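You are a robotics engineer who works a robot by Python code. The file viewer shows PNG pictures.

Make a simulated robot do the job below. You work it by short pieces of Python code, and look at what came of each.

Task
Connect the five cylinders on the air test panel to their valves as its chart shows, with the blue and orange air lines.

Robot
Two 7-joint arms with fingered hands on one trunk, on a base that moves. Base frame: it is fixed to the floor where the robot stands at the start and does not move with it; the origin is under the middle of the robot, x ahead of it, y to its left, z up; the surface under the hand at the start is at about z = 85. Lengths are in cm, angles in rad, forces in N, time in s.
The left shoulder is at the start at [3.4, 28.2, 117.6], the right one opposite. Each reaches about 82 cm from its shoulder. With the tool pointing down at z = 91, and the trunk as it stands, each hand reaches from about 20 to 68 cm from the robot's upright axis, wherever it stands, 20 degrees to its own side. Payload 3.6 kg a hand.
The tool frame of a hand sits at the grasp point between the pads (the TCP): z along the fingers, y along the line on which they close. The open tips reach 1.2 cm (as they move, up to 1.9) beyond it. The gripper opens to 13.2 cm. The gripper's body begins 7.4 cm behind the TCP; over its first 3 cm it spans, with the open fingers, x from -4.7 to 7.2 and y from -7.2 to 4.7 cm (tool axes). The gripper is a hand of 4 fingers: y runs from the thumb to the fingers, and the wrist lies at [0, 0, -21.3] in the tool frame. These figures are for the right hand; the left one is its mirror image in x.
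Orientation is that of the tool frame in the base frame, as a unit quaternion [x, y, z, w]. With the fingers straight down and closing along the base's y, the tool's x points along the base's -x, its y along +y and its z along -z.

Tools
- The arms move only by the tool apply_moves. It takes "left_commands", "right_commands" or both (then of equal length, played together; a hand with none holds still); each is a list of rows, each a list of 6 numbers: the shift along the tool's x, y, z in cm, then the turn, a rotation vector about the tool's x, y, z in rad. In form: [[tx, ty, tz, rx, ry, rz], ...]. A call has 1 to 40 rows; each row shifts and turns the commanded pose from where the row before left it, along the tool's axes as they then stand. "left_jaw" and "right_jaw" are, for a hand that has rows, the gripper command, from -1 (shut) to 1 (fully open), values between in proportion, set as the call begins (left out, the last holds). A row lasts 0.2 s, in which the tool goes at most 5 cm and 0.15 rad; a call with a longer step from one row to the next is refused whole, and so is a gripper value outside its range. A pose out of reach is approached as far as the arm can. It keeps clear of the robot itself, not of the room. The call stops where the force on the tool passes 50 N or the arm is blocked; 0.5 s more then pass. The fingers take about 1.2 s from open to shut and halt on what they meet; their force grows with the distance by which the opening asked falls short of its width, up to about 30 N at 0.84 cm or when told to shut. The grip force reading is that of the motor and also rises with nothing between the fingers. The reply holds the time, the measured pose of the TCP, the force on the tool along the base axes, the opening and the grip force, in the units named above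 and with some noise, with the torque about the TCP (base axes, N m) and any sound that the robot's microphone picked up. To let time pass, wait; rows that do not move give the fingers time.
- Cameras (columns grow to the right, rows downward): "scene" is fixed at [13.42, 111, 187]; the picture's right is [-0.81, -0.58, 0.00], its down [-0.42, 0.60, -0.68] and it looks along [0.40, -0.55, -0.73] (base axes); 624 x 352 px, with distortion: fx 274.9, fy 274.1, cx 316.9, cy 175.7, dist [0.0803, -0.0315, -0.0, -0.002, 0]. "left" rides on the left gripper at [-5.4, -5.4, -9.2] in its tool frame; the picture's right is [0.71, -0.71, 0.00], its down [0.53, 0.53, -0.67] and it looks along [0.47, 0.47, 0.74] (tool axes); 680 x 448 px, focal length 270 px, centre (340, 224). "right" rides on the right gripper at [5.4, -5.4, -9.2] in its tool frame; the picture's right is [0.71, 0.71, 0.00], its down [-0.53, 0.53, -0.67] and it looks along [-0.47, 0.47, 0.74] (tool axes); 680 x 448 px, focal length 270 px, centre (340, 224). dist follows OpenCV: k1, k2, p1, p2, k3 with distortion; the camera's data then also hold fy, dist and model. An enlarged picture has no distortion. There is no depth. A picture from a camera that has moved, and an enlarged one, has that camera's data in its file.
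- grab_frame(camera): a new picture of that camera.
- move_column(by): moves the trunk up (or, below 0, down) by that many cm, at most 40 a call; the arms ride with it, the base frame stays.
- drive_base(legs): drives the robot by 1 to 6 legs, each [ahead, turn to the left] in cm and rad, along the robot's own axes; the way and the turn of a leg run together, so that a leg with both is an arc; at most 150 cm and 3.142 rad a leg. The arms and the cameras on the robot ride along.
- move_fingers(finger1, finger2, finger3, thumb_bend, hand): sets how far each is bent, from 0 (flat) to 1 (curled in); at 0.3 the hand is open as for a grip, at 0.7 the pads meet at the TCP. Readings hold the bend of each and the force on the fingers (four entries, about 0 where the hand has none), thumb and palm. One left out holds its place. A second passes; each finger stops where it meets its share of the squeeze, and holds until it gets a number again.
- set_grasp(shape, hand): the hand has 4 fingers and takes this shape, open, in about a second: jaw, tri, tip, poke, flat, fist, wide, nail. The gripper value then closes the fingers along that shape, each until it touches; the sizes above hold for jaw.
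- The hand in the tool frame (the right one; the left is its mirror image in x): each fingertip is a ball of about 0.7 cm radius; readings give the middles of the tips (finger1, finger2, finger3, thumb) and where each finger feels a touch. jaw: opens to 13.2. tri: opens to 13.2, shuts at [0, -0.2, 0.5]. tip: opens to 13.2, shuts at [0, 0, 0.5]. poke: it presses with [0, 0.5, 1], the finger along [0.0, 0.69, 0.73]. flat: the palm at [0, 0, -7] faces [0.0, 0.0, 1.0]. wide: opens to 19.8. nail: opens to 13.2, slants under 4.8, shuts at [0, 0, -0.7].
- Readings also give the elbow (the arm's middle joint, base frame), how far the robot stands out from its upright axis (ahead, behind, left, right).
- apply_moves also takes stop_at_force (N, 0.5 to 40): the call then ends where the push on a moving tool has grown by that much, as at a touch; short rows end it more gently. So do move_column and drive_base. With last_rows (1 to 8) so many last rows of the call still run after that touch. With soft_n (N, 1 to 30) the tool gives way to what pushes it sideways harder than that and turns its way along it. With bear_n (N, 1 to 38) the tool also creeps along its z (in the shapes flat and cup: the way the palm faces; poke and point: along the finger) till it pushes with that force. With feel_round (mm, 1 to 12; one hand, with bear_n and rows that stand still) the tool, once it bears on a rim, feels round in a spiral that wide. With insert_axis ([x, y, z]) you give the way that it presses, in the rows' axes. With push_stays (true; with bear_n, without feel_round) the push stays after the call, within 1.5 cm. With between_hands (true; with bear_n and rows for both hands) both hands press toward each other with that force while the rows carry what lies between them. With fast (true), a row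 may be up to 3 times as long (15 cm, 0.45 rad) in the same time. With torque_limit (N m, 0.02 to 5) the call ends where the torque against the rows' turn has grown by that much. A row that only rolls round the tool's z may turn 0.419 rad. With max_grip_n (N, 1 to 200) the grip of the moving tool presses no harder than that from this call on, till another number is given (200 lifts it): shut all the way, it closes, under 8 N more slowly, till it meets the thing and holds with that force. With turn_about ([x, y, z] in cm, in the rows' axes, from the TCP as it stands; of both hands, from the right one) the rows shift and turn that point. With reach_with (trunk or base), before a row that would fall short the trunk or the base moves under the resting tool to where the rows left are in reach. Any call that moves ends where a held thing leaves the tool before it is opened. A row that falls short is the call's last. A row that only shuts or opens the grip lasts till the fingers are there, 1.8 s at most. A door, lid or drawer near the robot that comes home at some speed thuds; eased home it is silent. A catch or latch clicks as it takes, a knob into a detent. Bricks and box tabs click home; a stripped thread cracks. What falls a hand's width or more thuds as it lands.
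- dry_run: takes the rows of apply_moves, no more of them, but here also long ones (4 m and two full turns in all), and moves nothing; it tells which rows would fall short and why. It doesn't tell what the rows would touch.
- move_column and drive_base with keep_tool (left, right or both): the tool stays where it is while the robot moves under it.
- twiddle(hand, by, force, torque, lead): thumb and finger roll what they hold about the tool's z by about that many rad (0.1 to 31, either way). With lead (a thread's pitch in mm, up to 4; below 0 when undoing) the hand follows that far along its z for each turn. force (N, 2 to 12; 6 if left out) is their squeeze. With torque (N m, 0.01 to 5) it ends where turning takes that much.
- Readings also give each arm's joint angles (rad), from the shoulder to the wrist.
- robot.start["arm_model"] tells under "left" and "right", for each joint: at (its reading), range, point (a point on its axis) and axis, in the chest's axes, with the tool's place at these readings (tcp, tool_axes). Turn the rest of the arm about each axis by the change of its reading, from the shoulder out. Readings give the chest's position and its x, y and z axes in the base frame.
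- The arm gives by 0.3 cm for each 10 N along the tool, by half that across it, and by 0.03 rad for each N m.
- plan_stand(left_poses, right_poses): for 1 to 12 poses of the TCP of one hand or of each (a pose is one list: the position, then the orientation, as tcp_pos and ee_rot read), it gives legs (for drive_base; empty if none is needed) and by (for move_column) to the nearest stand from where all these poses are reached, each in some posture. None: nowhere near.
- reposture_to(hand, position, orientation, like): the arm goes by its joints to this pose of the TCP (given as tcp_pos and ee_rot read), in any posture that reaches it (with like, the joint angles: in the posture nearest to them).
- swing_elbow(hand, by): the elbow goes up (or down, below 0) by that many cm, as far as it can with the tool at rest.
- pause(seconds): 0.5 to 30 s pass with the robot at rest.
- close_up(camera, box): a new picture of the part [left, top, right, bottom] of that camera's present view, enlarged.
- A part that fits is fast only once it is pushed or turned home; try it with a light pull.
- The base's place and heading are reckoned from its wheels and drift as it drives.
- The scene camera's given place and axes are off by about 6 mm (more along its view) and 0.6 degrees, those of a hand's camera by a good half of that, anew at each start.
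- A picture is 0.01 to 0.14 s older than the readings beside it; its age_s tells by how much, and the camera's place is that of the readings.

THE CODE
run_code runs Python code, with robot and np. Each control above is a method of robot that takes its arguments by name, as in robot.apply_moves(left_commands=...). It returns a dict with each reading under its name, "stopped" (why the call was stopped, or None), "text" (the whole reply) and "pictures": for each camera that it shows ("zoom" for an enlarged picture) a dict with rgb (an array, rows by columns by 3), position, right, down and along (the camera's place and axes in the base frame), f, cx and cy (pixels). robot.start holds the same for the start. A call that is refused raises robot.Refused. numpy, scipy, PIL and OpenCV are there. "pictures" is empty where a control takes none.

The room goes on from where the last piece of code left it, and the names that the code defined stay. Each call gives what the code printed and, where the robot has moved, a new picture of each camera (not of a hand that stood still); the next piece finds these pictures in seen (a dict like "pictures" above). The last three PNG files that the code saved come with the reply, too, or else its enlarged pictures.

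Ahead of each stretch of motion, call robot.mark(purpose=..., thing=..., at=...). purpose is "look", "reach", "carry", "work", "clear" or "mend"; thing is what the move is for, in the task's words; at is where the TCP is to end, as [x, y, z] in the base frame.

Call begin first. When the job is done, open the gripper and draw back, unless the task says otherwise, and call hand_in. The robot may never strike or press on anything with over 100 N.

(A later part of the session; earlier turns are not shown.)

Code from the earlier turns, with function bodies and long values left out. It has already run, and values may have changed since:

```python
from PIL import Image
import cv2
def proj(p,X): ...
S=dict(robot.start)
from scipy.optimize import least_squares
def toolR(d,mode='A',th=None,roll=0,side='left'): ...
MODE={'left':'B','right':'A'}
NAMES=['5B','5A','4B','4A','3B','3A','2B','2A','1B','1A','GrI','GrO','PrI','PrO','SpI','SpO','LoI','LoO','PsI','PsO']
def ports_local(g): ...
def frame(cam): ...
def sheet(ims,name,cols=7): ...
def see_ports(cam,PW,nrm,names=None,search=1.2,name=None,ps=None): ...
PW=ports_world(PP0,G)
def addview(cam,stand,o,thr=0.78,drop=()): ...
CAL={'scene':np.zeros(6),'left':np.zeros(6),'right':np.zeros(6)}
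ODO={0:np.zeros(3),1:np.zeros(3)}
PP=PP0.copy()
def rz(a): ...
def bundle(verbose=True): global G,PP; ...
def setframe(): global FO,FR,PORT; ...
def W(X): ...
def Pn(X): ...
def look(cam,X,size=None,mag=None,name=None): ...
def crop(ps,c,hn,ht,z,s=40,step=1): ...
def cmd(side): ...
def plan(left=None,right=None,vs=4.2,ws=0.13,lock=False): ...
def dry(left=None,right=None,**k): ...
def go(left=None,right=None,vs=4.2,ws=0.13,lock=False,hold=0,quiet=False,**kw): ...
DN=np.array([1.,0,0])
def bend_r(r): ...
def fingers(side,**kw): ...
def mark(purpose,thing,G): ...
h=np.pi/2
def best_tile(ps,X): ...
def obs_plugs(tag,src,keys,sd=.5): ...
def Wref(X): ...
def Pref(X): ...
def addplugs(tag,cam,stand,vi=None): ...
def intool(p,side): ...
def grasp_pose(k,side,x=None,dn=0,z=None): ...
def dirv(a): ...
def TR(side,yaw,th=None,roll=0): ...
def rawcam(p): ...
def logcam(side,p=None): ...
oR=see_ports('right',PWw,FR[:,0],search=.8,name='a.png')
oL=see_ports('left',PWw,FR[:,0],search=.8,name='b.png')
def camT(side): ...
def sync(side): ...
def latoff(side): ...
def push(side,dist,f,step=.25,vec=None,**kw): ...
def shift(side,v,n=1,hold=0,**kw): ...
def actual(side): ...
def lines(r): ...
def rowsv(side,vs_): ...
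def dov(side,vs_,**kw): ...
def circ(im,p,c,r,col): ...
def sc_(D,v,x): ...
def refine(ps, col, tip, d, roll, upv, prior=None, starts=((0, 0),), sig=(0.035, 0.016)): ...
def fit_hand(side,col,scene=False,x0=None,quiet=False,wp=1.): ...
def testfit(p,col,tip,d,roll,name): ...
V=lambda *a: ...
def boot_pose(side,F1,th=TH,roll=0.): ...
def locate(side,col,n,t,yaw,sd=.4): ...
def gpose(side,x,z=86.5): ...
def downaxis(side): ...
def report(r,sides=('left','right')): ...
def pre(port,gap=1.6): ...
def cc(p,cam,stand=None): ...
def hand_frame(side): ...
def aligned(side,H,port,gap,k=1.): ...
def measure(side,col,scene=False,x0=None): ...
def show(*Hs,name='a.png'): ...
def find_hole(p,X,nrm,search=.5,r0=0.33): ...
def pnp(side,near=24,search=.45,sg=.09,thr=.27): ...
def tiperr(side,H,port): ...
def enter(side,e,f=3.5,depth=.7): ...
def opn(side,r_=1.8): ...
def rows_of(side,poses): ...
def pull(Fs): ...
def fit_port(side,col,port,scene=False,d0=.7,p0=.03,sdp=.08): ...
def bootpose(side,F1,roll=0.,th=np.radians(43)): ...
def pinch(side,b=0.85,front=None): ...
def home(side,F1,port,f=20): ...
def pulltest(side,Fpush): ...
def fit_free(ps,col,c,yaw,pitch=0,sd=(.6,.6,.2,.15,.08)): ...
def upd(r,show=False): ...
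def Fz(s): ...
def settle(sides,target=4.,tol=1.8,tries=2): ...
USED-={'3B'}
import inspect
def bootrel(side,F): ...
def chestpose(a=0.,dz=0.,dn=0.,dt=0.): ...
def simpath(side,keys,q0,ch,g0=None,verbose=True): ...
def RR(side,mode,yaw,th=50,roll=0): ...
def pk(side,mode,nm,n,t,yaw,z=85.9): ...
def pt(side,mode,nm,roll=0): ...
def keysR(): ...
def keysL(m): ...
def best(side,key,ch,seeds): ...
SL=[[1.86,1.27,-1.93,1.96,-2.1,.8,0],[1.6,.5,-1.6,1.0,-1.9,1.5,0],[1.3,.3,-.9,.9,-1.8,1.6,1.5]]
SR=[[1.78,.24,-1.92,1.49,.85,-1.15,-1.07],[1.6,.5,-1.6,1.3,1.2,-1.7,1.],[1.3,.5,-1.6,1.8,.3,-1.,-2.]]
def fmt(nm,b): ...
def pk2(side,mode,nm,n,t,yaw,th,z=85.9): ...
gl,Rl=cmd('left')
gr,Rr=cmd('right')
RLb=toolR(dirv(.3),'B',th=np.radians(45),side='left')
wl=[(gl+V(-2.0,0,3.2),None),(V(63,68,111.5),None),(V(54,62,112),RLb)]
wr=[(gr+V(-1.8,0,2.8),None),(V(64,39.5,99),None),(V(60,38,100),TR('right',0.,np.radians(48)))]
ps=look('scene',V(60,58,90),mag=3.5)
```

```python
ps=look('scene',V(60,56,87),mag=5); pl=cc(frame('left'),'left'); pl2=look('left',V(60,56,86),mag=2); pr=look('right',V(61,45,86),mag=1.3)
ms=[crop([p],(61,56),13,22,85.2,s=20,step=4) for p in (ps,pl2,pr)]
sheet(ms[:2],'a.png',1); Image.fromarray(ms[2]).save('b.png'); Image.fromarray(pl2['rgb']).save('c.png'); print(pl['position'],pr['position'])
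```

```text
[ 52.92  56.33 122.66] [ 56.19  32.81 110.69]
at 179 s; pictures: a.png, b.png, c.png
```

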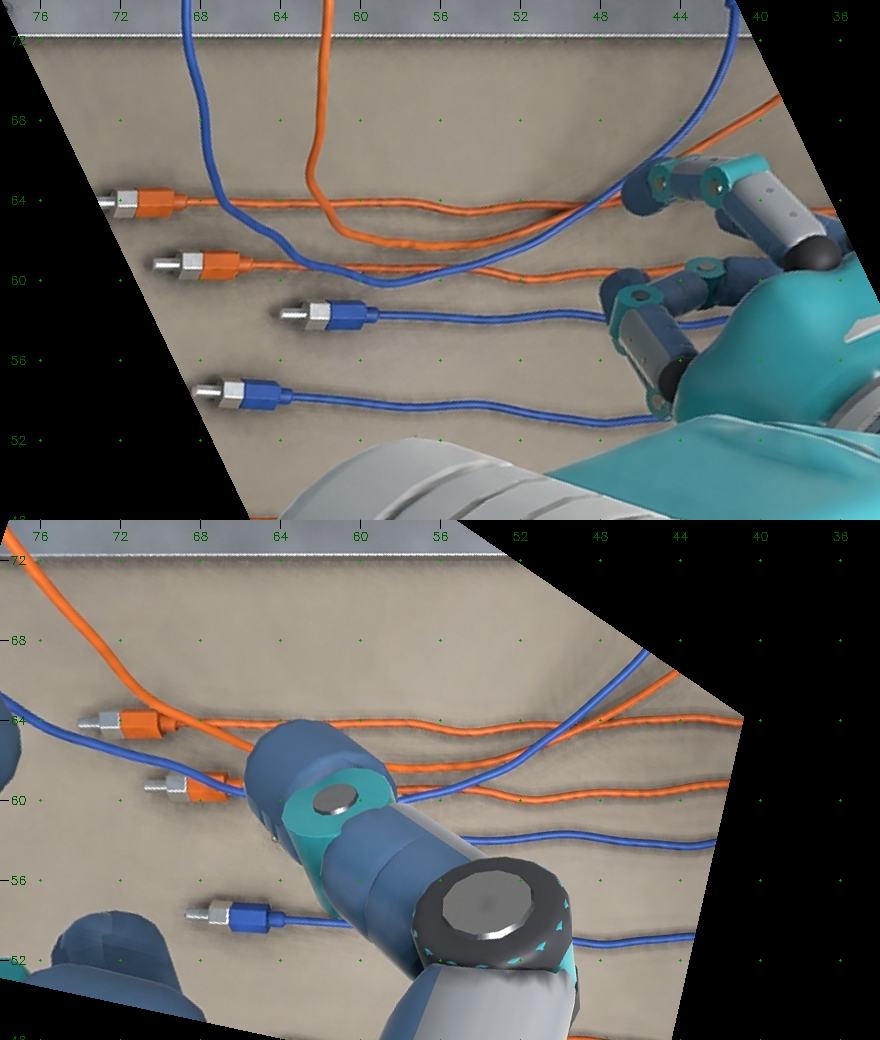

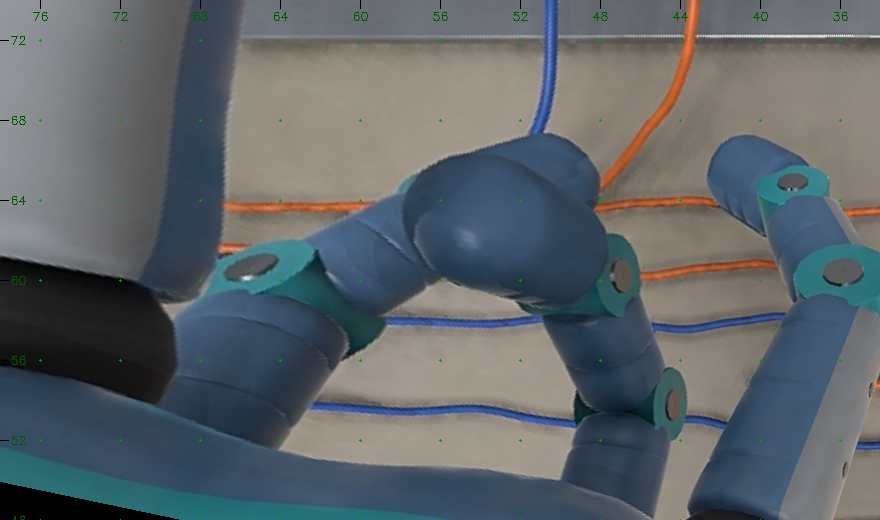

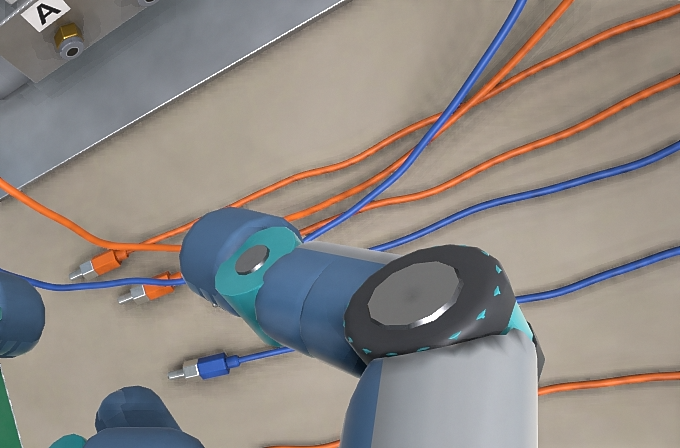

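```python
ch=chestpose(-.3,0,3,-.45); B=Pn(np.r_[S['robot x, y, heading'][:2],0]); gexp={s:rz(-.3)@(cmd(s)[0]-B)+B+V(3,-.45,0) for s in('left','right')}; print(gexp)
mark('reach','orange air line for valve 5',gexp['right'])
r=upd(robot.drive_base(legs=[[3.,-.3]])); print(r['text'][:1500])
```

```text
{'left': array([ 61.94,  48.68, 112.  ]), 'right': array([ 60.58,  23.98, 100.  ])}
clock: 180.9
left_tcp_pos: [53.11, 59.37, 112.22]
left_ee_rot: [-0.073, 0.921, 0.03, 0.382]
left_contact_force: [-0.4, 0.1, -0.7]
left_wrist_torque: [0.05, 0.01, -0.01]
left_grip_width: 2.69
left_grip_force: 0.0
left_shape: fingers
left_bend: [0.63, 1.0, 0.63, 0.51]
left_finger forces: [0.0, 0.0, 0.1, 0.0, 0.1, 0.0]
left_fingertips: [[-1.82, 0.0, 0.5], [0.08, -1.74, -3.96], [1.82, -0.04, 0.49], [0.1, -3.83, 0.55]]
left_joint angles: [2.327, 1.129, -1.925, 2.505, -1.869, 1.353, 0.555]
left_elbow: [37.91, 82.52, 141.17]
right_tcp_pos: [55.49, 34.92, 100.37]
right_ee_rot: [-0.595, 0.691, -0.311, 0.267]
right_contact_force: [-0.7, 0.8, 0.8]
right_wrist_torque: [0.0, 0.0, -0.01]
right_grip_width: 3.31
right_grip_force: 0.0
right_shape: fingers
right_bend: [0.63, 1.0, 0.63, 0.47]
right_finger forces: [0.0, 0.0, 0.1, 0.0, 0.1, 0.1]
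right_fingertips: [[1.78, 0.07, 0.5], [-0.03, -1.69, -3.84], [-1.83, 0.06, 0.53], [-0.01, -4.45, 0.46]]
right_joint angles: [1.972, 0.421, -1.819, 2.028, 0.934, -1.367, -0.909]
right_elbow: [40.57, 13.44, 131.36]
trunk travel left (down, up): [-45.3, 22.3]
robot x, y, heading: [10.46, 42.47, -0.132]
stands out: [50.0, 25.2, 50.4, 34.0]
chest position: [11.07, 42.67, 117.55]
chest axes: [[0.991, -0.1323, -0.0215], [0.1323, 0.9912, -0.0001], [0.0213, -0.0028, 0.9998]]
at 181 s; pictures: scene, right, left
```

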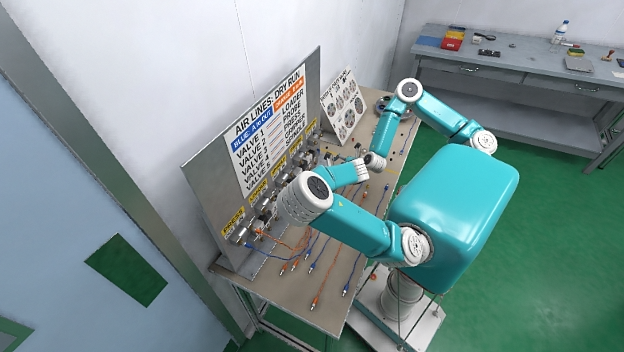

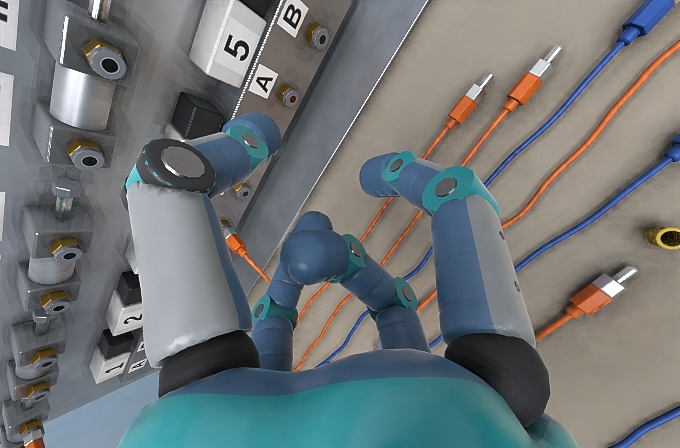

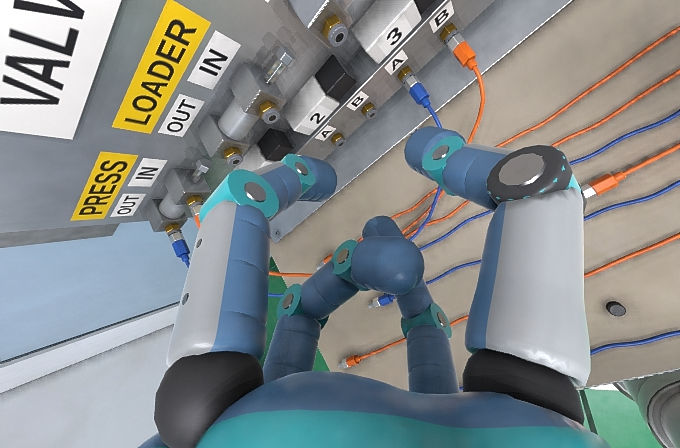

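```python
ODO[2]=np.zeros(3); CUR=2; setframe()
PW={k:W(v) for k,v in PORT.items()}; free=[k for k in NAMES if k not in USED]
oR=see_ports('right',PW,FR@DN,names=[k for k in free if k in('5B','5A','4A','4B','PrI','PrO','SpI','SpO','LoI','GrO')],search=.9,name='a.png')
oL=see_ports('left',PW,FR@DN,names=[k for k in free if k in('SpO','LoI','LoO','2B','2A','1B','1A','4A','SpI')],search=.9,name='b.png')
print({k:round(v[1],2) for k,v in oR[1].items()},{k:round(v[1],2) for k,v in oL[1].items()})
```

```text
Traceback (most recent call last):
  File "code127", line 1, in <module>
    ODO[2]=np.zeros(3); CUR=2; setframe()
                               ~~~~~~~~^^
  File "code19", line 7, in setframe
    PORT={k:v+np.array([74.5,19.4,PP[2]]) for k,v in ports_local(G).items()}
                                                     ~~~~~~~~~~~^^^
  File "code17", line 8, in ports_local
    for i in range(10): L[NAMES[10+i]]=np.array([g[5],g[3]+(i//2)*g[1]+(i%2)*g[2],g[4]])
                                                 ~^^^
IndexError: index 5 is out of bounds for axis 0 with size 3
at 181 s; pictures: none, as the robot has not moved
```

```python
print(NAMES)
g0_=np.zeros(6)
s_=least_squares(lambda g:np.concatenate([ports_local(g)[k]+np.array([74.5,19.4,PP[2]])-PORT[k] for k in NAMES]),np.array([5.25,14.2,6,-6.4,12.5,0.]))
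print(s_.x,s_.cost); GEO=s_.x.copy()
import re
for nm in('setframe','bundle'):
    src=inspect.getsource(globals()[nm]); src=re.sub(r'\bG\b(?!\')','GEO',src); exec(src,globals())
setframe(); print(PORT['5B'],PORT['PsO'])
PW={k:W(v) for k,v in PORT.items()}; free=[k for k in NAMES if k not in USED]
oR=see_ports('right',PW,FR@DN,names=[k for k in free if k in('5B','5A','4A','4B','PrI','PrO','SpI','SpO','LoI','GrO')],search=.9,name='a.png')
oL=see_ports('left',PW,FR@DN,names=[k for k in free if k in('SpO','LoI','LoO','2B','2A','1B','1A','4A','SpI')],search=.9,name='b.png')
print({k:round(float(v[1]),2) for k,v in oR[1].items()},{k:round(float(v[1]),2) for k,v in oL[1].items()})
```

```text
['5B', '5A', '4B', '4A', '3B', '3A', '2B', '2A', '1B', '1A', 'GrI', 'GrO', 'PrI', 'PrO', 'SpI', 'SpO', 'LoI', 'LoO', 'PsI', 'PsO']
[ 5.25 14.2   6.   -6.38 12.51  0.01] 1.262177448353619e-29
[74.5  19.4  92.02] [ 74.51  75.8  104.53]
{'5B': 0.83, '5A': 0.85, '4B': 0.24, '4A': 0.85, 'PrI': 0.83, 'PrO': 0.82, 'SpI': 0.83, 'SpO': 0.83, 'LoI': 0.84} {'2B': 0.65, '2A': 0.67, '1B': 0.17, '1A': 0.15, 'SpO': 0.7, 'LoI': 0.7, 'LoO': 0.73}
at 181 s; pictures: a.png, b.png
```

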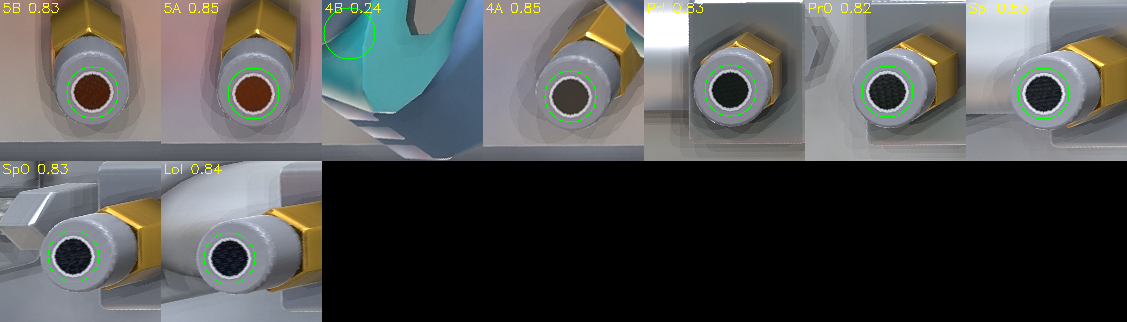

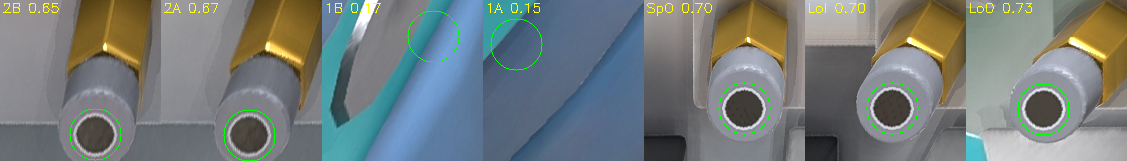

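```python
print(addview('right',2,oR,thr=.55),addview('left',2,oL,thr=.55))
PORT_old={k:v.copy() for k,v in PORT.items()}; CAL_old={k:v.copy() for k,v in CAL.items()}
bundle(); setframe(); sync('left'); sync('right')
print(PORT['5B'],PORT['PsO'],CAL_old,cmd('left')[0],cmd('right')[0],Pn(np.r_[S['robot x, y, heading'][:2],0]))
pnp('left');pnp('right')
```

```text
['5B', '5A', '4A', 'PrI', 'PrO', 'SpI', 'SpO', 'LoI'] ['2B', '2A', 'SpO', 'LoI', 'LoO']
scene 0 38 rms mm 0.14 noise [ 0. -0. -0.] [-0.0, -0.0, 0.0]
right 0 22 rms mm 0.15 noise [ 0.02  0.01 -0.02] [-0.0005, 0.0012, -0.0012]
right 1 13 rms mm 0.16 noise [ 0.01 -0.    0.02] [0.0002, -0.0005, -0.0004]
left 0 4 rms mm 0.07 noise [-0.01 -0.02 -0.01] [0.0007, -0.0005, 0.0008]
left 1 2 rms mm 0.02 noise [-0.01  0.    0.01] [-0.0001, -0.0002, -0.0]
left 1 6 rms mm 0.03 noise [-0.01 -0.   -0.01] [0.0002, -0.0001, 0.0001]
right 1 3 rms mm 0.07 noise [-0.03  0.   -0.  ] [-0.0, -0.0005, 0.0]
right 1 2 rms mm 0.02 noise [0.02 0.01 0.  ] [-0.0002, -0.0002, 0.0004]
left 1 6 rms mm 0.06 noise [-0.   -0.01  0.02] [-0.0003, -0.0001, -0.0007]
right 2 8 rms mm 0.09 noise [-0.03 -0.02 -0.  ] [0.0003, 0.0, 0.0013]
left 2 5 rms mm 0.12 noise [0.02 0.03 0.  ] [-0.0004, 0.0006, -0.0004]
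PP [70.61 30.89 92.07  0.15] 8.73255940392324 G [5.247, 14.194, 5.998, -6.376, 12.519, -0.012]
{'scene': [0.368, -0.615, -0.091, -0.001, -0.004, 0.003], 'left': [-0.334, -0.126, 0.263, 0.001, -0.006, -0.003], 'right': [-0.185, 0.073, -0.128, -0.004, -0.001, 0.003]}
{0: [0.534, 0.438, -0.019], 1: [0.0, 0.0, 0.0], 2: [0.131, 0.019, 0.001]}
[74.5  19.4  92.07] [ 74.49  75.8  104.59] {'scene': array([ 0.23, -0.59, -0.1 , -0.  , -0.  ,  0.  ]), 'left': array([-0.35, -0.19,  0.31,  0.  , -0.01, -0.  ]), 'right': array([-0.16,  0.09, -0.08, -0.  , -0.  ,  0.  ])} [ 62.04  50.23 111.95] [60.72 25.59 99.99] [16.94 39.98  0.  ]
left pnp [('SpO', 0.87)] off [-0.03  0.   -0.02] cost 0.1
right pnp [('PrI', 0.86), ('PrO', 0.84)] off [ 0.04 -0.02  0.01] cost 0.2
at 181 s; pictures: 1018_zoom.png, 1020_zoom.png, 1021_zoom.png
```

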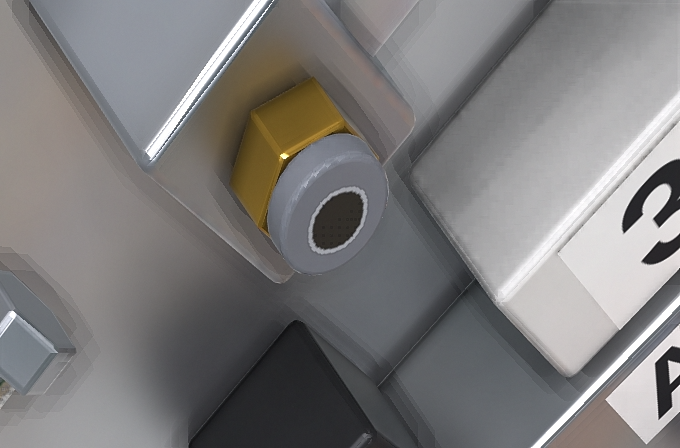

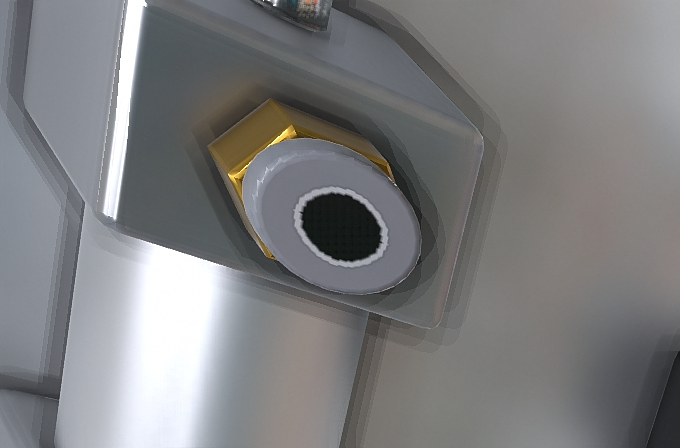

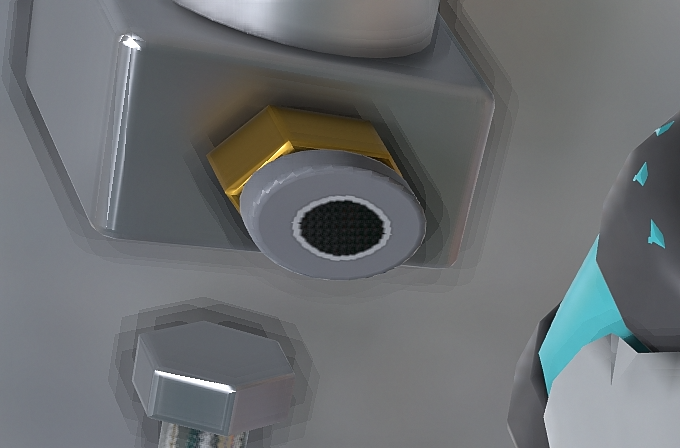

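```python
ZP=85.70; ims=[]; RP={}
for k,col,c in[(3,'o',(63.73,16.7)),(4,'o',(60.67,13.5)),(8,'o',(47.7,22.5))]:
    x,sc,im=locate('right',col,*c,-h); RP[k]=x; ims.append(im)
sheet(ims,'a.png',3)
p=look('right',V(47.7,17.8,86.5),mag=5); ps=look('scene',V(47.7,17.8,86.5),mag=6)
def dots(p,pts,col=(0,255,0)):
    im=np.array(p['rgb']).astype(np.uint8).copy()
    for X in pts: u=proj(p,X); cv2.circle(im,(int(u[0]),int(u[1])),2,col,-1)
    return im
pts=[V(47.7,17.8,z) for z in (85,86,87,88,89,90)]
Image.fromarray(dots(p,pts)).save('b.png'); Image.fromarray(dots(ps,pts)).save('c.png')
```

```text
right plug [63.49 16.7  -1.6 ] sc 1.01
right plug [60.67 13.48 -1.57] sc 1.04
right plug [47.63 22.54 -1.56] sc 1.20
at 181 s; pictures: a.png, b.png, c.png
```

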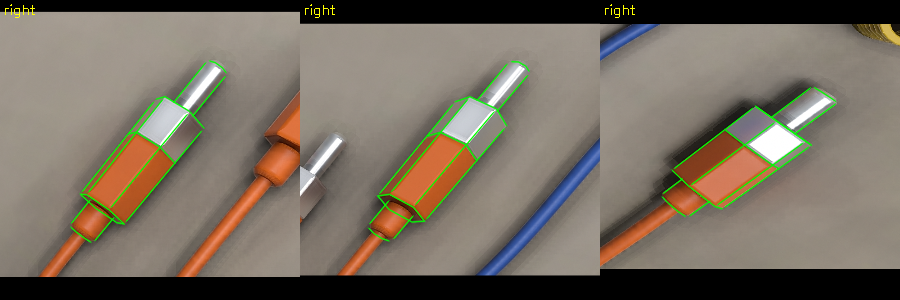

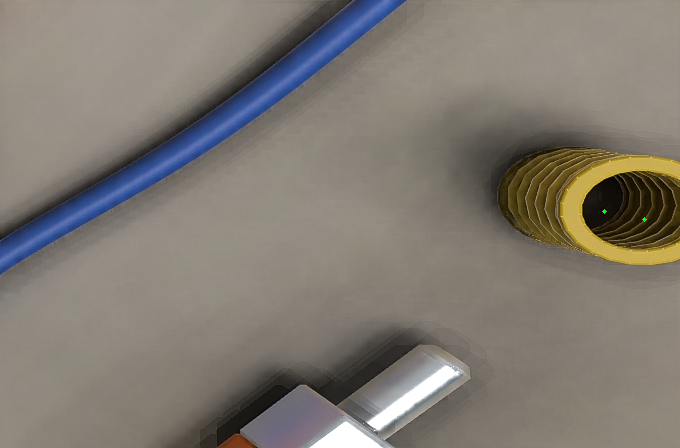

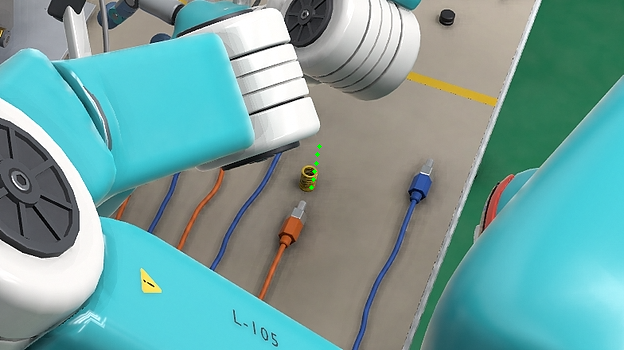

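```python
TH=np.radians(48)
Gp,Rp=gpose('right',RP[4],85.85); Gp=Gp+V(-.08,0,0)
wr=[(Gp+V(0,2.0,6),Rp),(Gp+V(0,.2,1.5),Rp),(Gp+V(0,0,.15),Rp)]
out,tr=dry(right=wr)
Gpull=V(60.3,-3.5,96); Rpull=TR('right',-1.25)
out,tr=dry(right=wr+[(Gp+V(0,-2,3),Rp),(Gpull,Rpull)])
```

```text
19 rows; every row is in reach
right fingertips at the last pose, as now bent (base frame): [[55.6, 23.8, 85.9], [57.0, 26.2, 90.1], [59.1, 24.3, 85.9], [57.8, 21.1, 89.2]]
27 rows; every row is in reach
right fingertips at the last pose, as now bent (base frame): [[58.1, 5.3, 96.0], [58.8, 8.0, 100.2], [61.4, 6.9, 96.0], [61.1, 3.5, 99.3]]
at 181 s; pictures: scene
```

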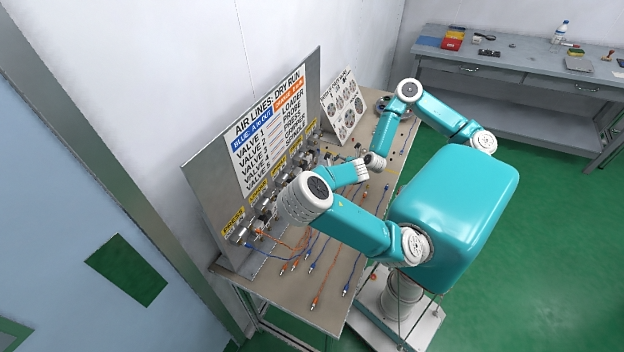

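```python
mark('reach','orange air line for valve 5 (right plug)',Gp)
r=go(right=[(Gp+V(0,2.0,6),Rp),(Gp+V(0,0,1.3),Rp)])
x,sc,im=locate('right','o',*RP[4][:2],-h,sd=.25); print(actual('right')[0]); Image.fromarray(im).save('a.png')
```

```text
>> right joints allow a turn about the tool's z of: [3.491, -2.443]
right G [60.45 14.76 87.23] err [-0.14  0.09  0.08] rot [-0.005, 0.001, -0.007] F [ 0.37 -0.26  0.3 ] q [1.658, 0.099, -1.955, 1.152, 1.47, -1.691, -0.473] ff [0.1, 0.0, 0.1, 0.0, 0.0, 0.0] bend [0.63, 1.0, 0.63, 0.47]
right plug [60.96 13.68 -1.57] sc 1.21
[60.74 14.72 87.12]
at 185 s; pictures: scene, right, a.png
```

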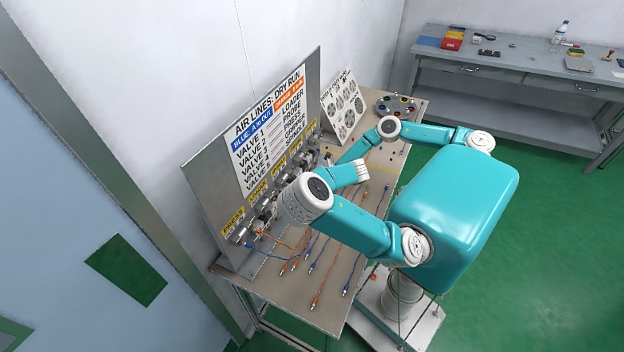

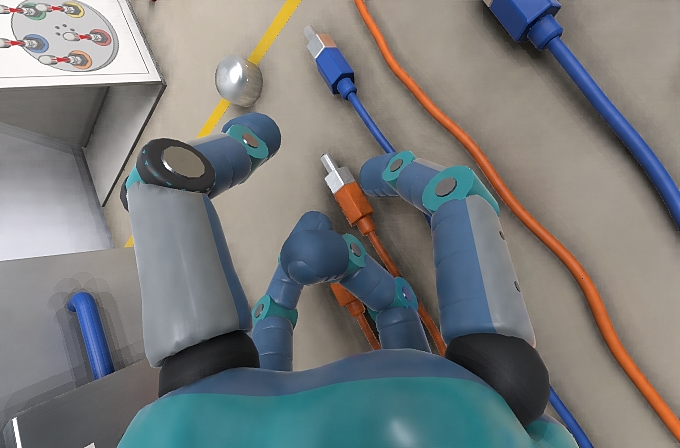

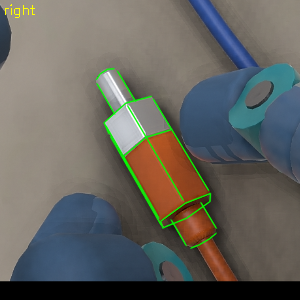

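```python
def descend(side,x,dn=0.,zt=85.62,f=2.5):
    g=actual(side)[0]; d=dirv(x[2]); T=V(x[0],x[1],zt)-1.18*d+V(dn,0,0); e=T-g
    v=[V(e[0],e[1],0)+V(0,0,min(0,e[2]+.6))]; rest=e[2]-v[0][2]; v+=[V(0,0,rest/3)]*3
    r,F,mv=dov(side,v,stop_at_force=f); print('  at',actual(side)[0],'target',T,r.get(side+'_touch')); return r
r=descend('right',x,dn=-.05)
P=pinch('right',.88,front=4.0)
H=measure('right','o',x0=[-.15,-.05,0,.45]); show(H)
```

```text
right moved [ 0.11  0.21 -0.81] F [-0.88  0.84  2.7 ] ff [0.0, 0.1, 2.7, 0.0, 0.0, 0.0] | stopped in row 3 (right hand): the force on the tool changed by as much as was asked; the commanded pose now lies on the row's line, as far along as t
  at [60.84 14.93 86.3 ] target [60.92 14.86 85.62] [None, None, [-2.66, 0.51, 0.09], None]
right pinch tips [[0.24, -0.03, -0.19], [-1.75, -0.02, 0.62]] ff [7.9, 0.0, 9.9, 0.0, 0.0, 0.0] touch [[-0.16, 0.19, 0.52], [-1.64, 0.1, 0.46]] F [-0.02 -0.1   2.7 ] 
right pnp: no holes
right in hand [0.038, -0.603, -0.029, 0.718, -0.054, 0.8] lat exp 0.76 sc 0.54 tip(f,l,u) [ 3.48  0.61 -0.7 ] tip [61.45 11.48 85.63] d [-0.06 -1.   -0.03]
at 188 s; pictures: scene, right, a.png
```

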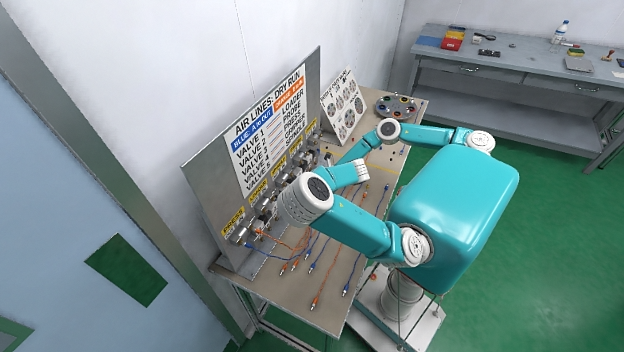

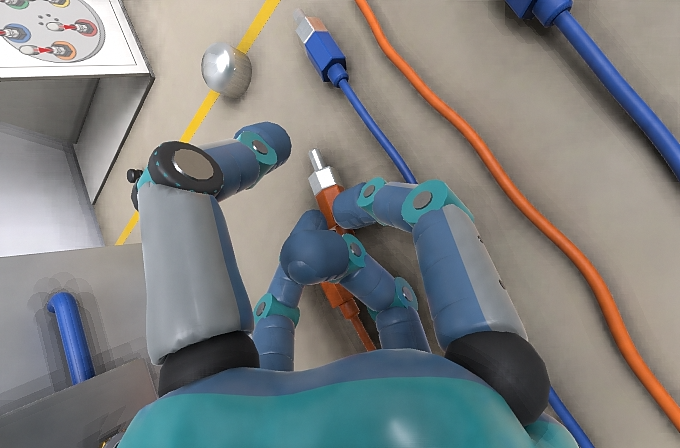

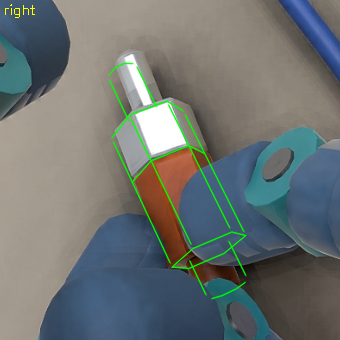

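```python
mark('mend','orange air line for valve 5 (slide its plug clear of the neighbour)',cmd('right')[0]+V(-.65,-2.5,0))
r,F,mv=dov('right',[V(-.1,-.6,.03),V(-.25,-1.0,0),V(-.3,-.9,0)])
r=opn('right',1.8)
x,sc,im=locate('right','o',60.9,11.2,-h,sd=.4); print(actual('right')[0]); Image.fromarray(im).save('a.png')
```

```text
right moved [-0.66 -2.73 -0.23] F [-1.    0.05  0.6 ] ff [7.4, 0.1, 7.7, 0.0, 0.0, 0.1] | 
right plug [60.39 11.17 -1.62] sc 0.84
[60.19 12.27 86.1 ]
at 190 s; pictures: scene, right, a.png
```

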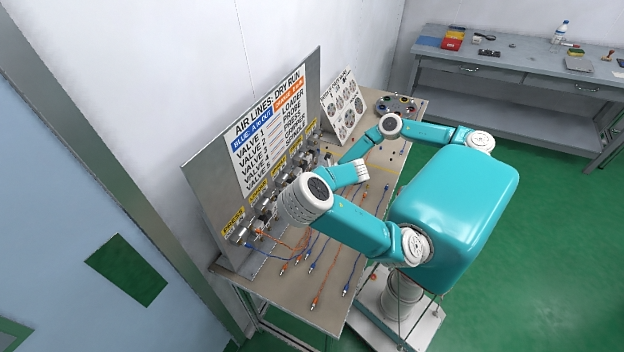

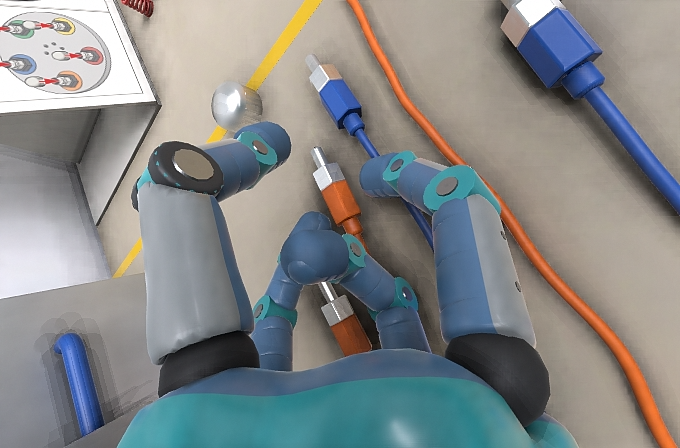

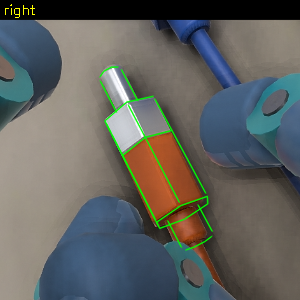

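```python
r=descend('right',x,dn=.08)
if actual('right')[0][2]<86.0:
    P=pinch('right',.88)
    H=measure('right','o',x0=[-.15,-.05,0,.45]); show(H)
```

```text
right moved [ 0.27  0.19 -0.25] F [-0.9  -1.28  2.3 ] ff [0.0, 0.0, 0.1, 0.0, 0.0, 0.0] | stopped in row 4 (right hand): the force on the tool changed by as much as was asked; the commanded pose now lies on the row's line, as far along as t
  at [60.46 12.46 85.85] target [60.52 12.35 85.62] None
right pinch tips [[1.06, 0.02, 0.31], [-0.97, 0.08, 0.2]] ff [7.8, 0.1, 8.0, 0.1, 0.0, 0.1] touch [[0.81, 0.1, 0.42], [-0.59, 0.16, 0.32]] F [ 0.28 -0.14  1.5 ] 
right pnp: no holes
right in hand [-0.077, -0.094, 0.003, 1.048, -0.036, -0.124] lat exp -0.05 sc 0.98 tip(f,l,u) [ 3.37 -0.25 -0.09] tip [60.21  9.   85.73] d [-0.04 -1.    0.01]
at 192 s; pictures: scene, right, a.png
```

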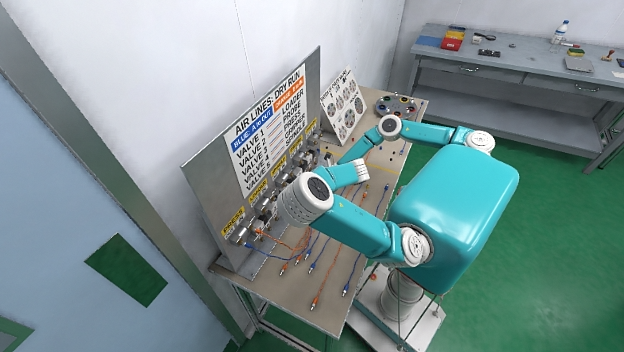

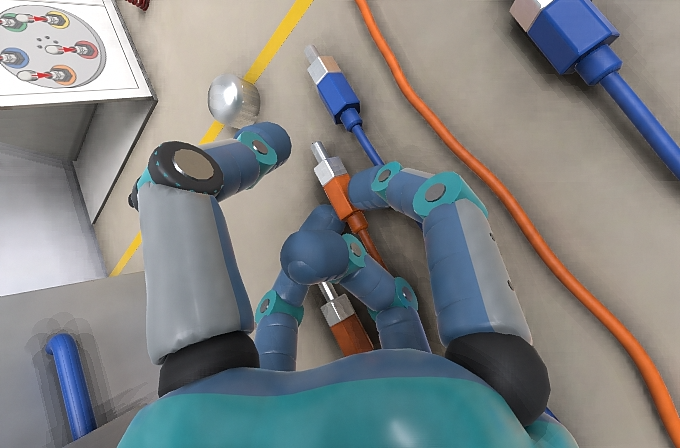

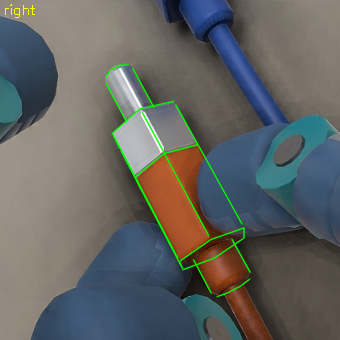

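```python
g0,R0=cmd('right'); Gpull=V(60.3,-4,96); Rpull=TR('right',-1.35)
mark('carry','orange air line for valve 5 (draw it out from under the loops)',Gpull)
r=go(right=[(g0+V(.1,-1.6,2.2),None),(V(60.6,3,93),None),(Gpull,Rpull)],vs=3.0)
ps=look('scene',V(60,46,87),mag=5); Image.fromarray(ps['rgb']).save('a.png'); print(S.get('right_touch'),S['right_fingertips'])
```

```text
>> right joints allow a turn about the tool's z of: [4.014, -2.269]
right G [60.2  -4.02 95.99] err [-0.1  -0.02 -0.01] rot [0.001, 0.001, 0.001] F [-0.93  0.55  0.3 ] q [1.812, 0.726, -2.04, 1.7, 1.225, -1.494, -0.695] ff [7.4, 0.0, 7.6, 0.1, 0.0, 0.0] bend [0.69, 1.0, 0.71, 0.5]
[[0.74, 0.14, 0.4], None, [-0.53, 0.17, 0.22], None] [[1.12, 0.01, 0.17], [-0.03, -1.69, -3.84], [-0.86, -0.03, 0.22], [-0.01, -3.95, 0.46]]
at 194 s; pictures: scene, right, a.png
```

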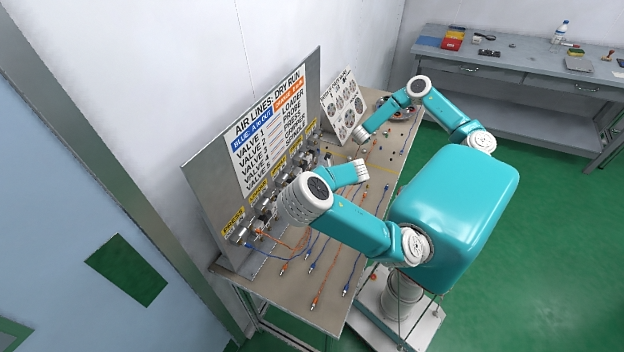

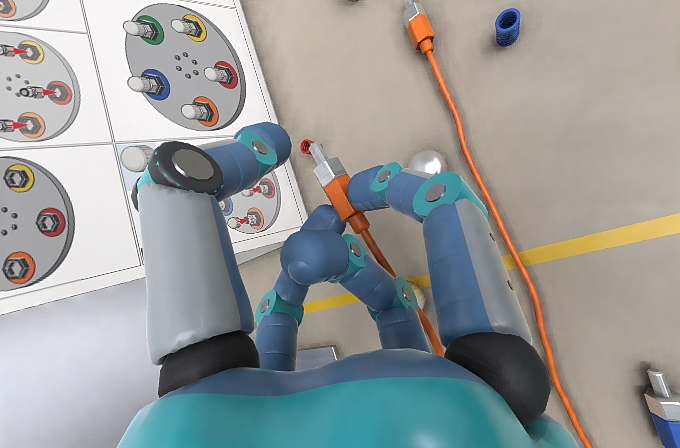

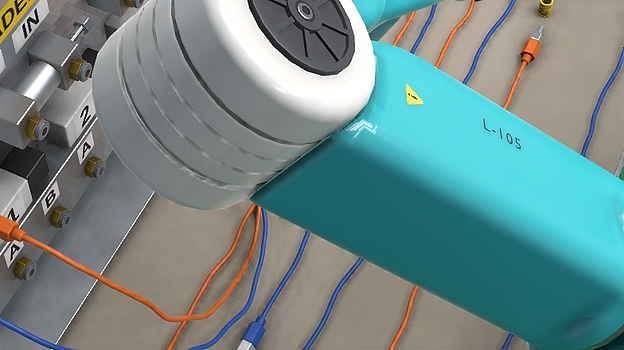

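```python
mark('reach','orange air line for valve 5 (left plug)',V(60.6,45,85.85))
r=fingers('left',finger2=bend_r(1.7),finger1=bend_r(4.0))
r=fingers('left',finger3=1.0,thumb_bend=bend_r(1.7))
MODE['left']='B'
p=look('left',V(60.6,46,85.7),mag=2.5); Image.fromarray(p['rgb']).save('a.png')
Image.fromarray(crop([p],(61,47),8,12,85.5,s=35,step=2)).save('b.png')
```

```text
left [0.5, 0.64, 0.63, 0.51] [[-3.85, 0.01, 0.49], [0.06, 1.78, 0.38], [1.82, -0.04, 0.49], [0.1, -3.83, 0.55]] [0.1, 0.0, 0.0, 0.1, 0.0, 0.1] F [1.25 0.21 0.  ] None
left [0.5, 0.63, 0.92, 0.64] [[-3.85, 0.01, 0.49], [0.0, 1.84, 0.56], [-1.81, 0.03, -2.48], [0.0, -1.79, 0.6]] [0.0, 0.0, 0.1, 0.1, 0.0, 0.0] F [ 0.39 -0.77 -0.7 ] None
at 197 s; pictures: scene, a.png, b.png
```

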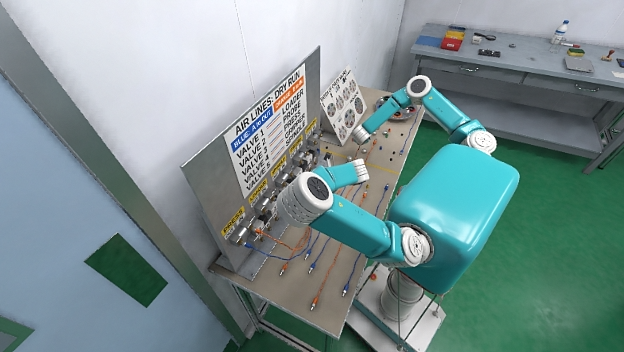

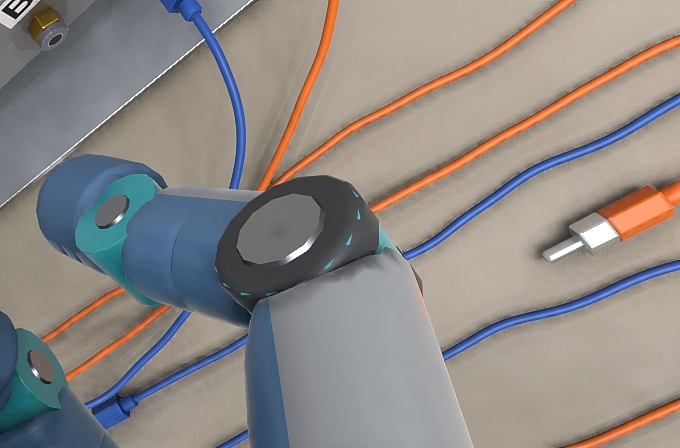

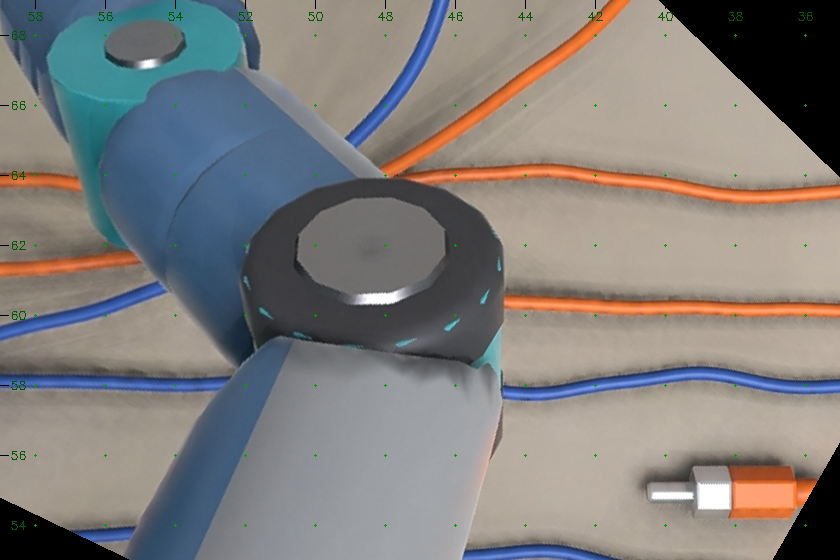

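```python
RL=TR('left',h); Gh=V(60.4,46.3,90)
wl=[(V(60.6,46,98),TR('left',1.2)),(Gh,RL)]
out,tr=plan(left=wl); rr=robot.dry_run(left_commands=out['left']); print(len(out['left']),rr['text'][:600])
if 'every row is in reach' in rr['text']:
    r=go(left=wl)
    p=look('left',V(60.5,48,85.7),12); Image.fromarray(crop([p],(61,48),6,8,85.7,s=40,step=2)).save('b.png')
```

```text
13 every row is in reach
left fingertips at the last pose, as now bent (base frame): [[52.0, 57.9, 92.7], [50.7, 55.2, 89.7], [52.6, 54.3, 93.2], [54.2, 55.7, 89.7]]
  >> left joints allow a turn about the tool's z of: [4.538, -1.571]
left G [60.3  46.49 89.85] err [-0.1   0.19 -0.15] rot [0.002, -0.002, -0.005] F [ 0.24 -0.44 -0.7 ] q [1.777, 0.276, -2.056, 1.412, -1.197, 1.679, 1.566] ff [0.0, 0.0, 0.1, 0.1, 0.0, 0.0] bend [0.5, 0.63, 1.0, 0.64]
at 200 s; pictures: scene, left, b.png
```

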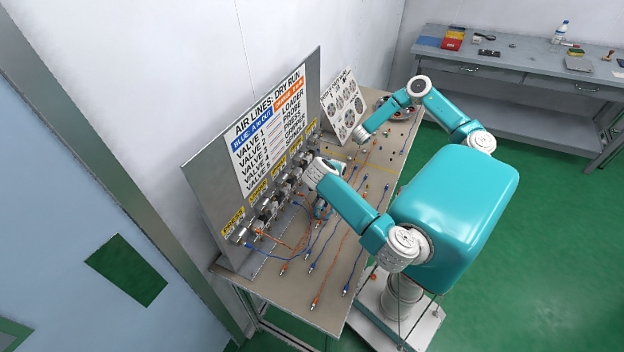

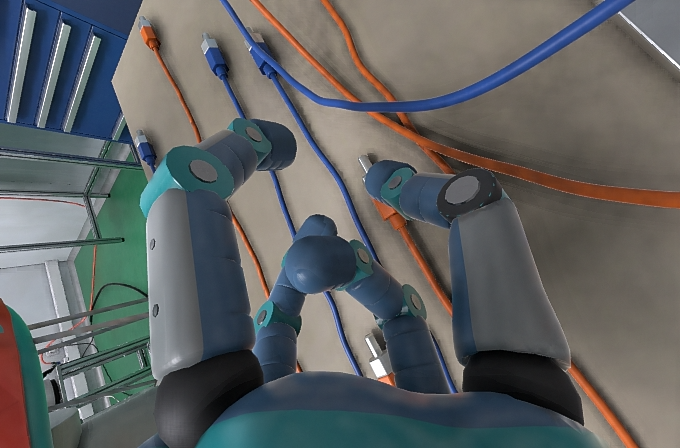

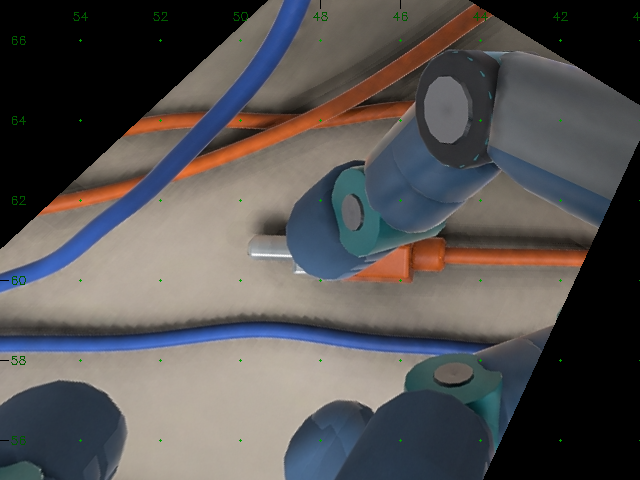

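```python
x=np.array([60.72,47.5,h-.04]); Gq,Rq=gpose('left',x,86.9); Gq=Gq+V(.25,0,0)
r=go(left=[(Gq,Rq)],vs=2.)
x,sc,im=locate('left','o',60.72,47.5,h-.04,sd=.3); print(actual('left')[0]); Image.fromarray(im).save('a.png')
p=look('left',V(60.5,47,85.7),10); Image.fromarray(crop([p],(61,47),5,6,85.3,s=50,step=1)).save('b.png')
```

```text
>> left joints allow a turn about the tool's z of: [4.538, -1.571]
left G [60.96 46.49 86.71] err [ 0.04  0.17 -0.19] rot [0.003, 0.0, -0.001] F [-0.04 -0.9   0.4 ] q [1.717, 0.232, -2.086, 1.354, -1.251, 1.646, 1.532] ff [0.0, 0.1, 0.0, 0.0, 0.1, 0.0] bend [0.5, 0.63, 1.0, 0.64]
left plug [60.59 47.6   1.52] sc 1.17
[60.85 46.48 86.76]
at 201 s; pictures: scene, left, a.png, b.png
```

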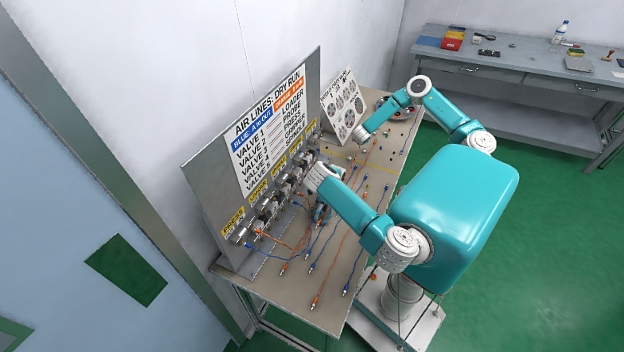

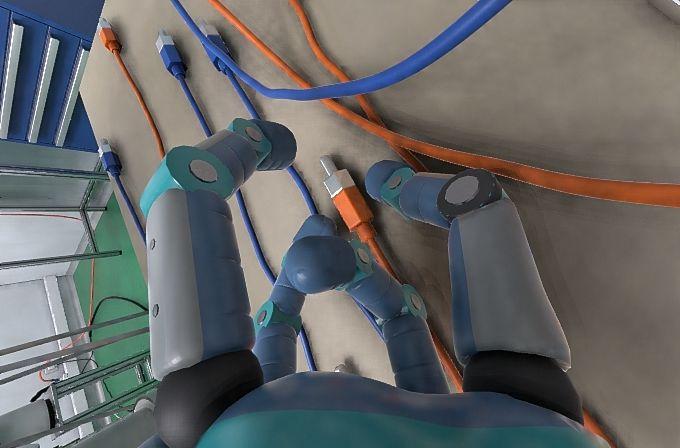

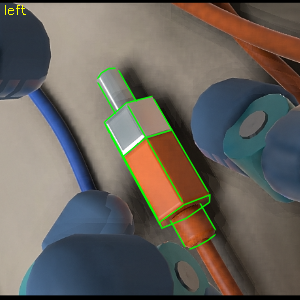

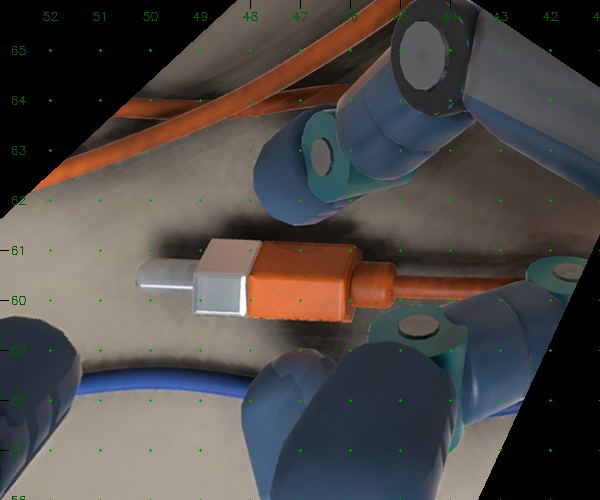

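```python
r=descend('left',x,dn=.15)
if actual('left')[0][2]<86.0:
    P=pinch('left',.88)
    HL=measure('left','o',x0=[-.15,-.05,0,.45]); show(HL)
```

```text
left moved [ 0.02 -0.13 -0.87] F [0.43 0.14 0.8 ] ff [0.0, 0.0, 0.0, 0.1, 0.1, 0.1] | stopped in row 4 (left hand): the force on the tool changed by as much as was asked; the commanded pose now lies on the row's line, as far along as th
  at [60.87 46.35 85.9 ] target [60.68 46.42 85.62] None
left pinch tips [[-0.01, 1.26, -1.41], [-0.01, 1.14, 0.17]] ff [0.1, 0.0, 0.1, 0.0, 0.1, 0.1] touch [] F [ 0.09 -0.72 -0.3 ] 
left pnp: no holes
left in hand [0.035, -0.111, 0.219, 0.107, -0.01, 1.263] lat exp 1.20 sc 0.47 tip(f,l,u) [3.4  1.23 0.64] tip [59.83 49.8  86.55] d [0.05 0.98 0.22]
at 204 s; pictures: scene, left, a.png
```

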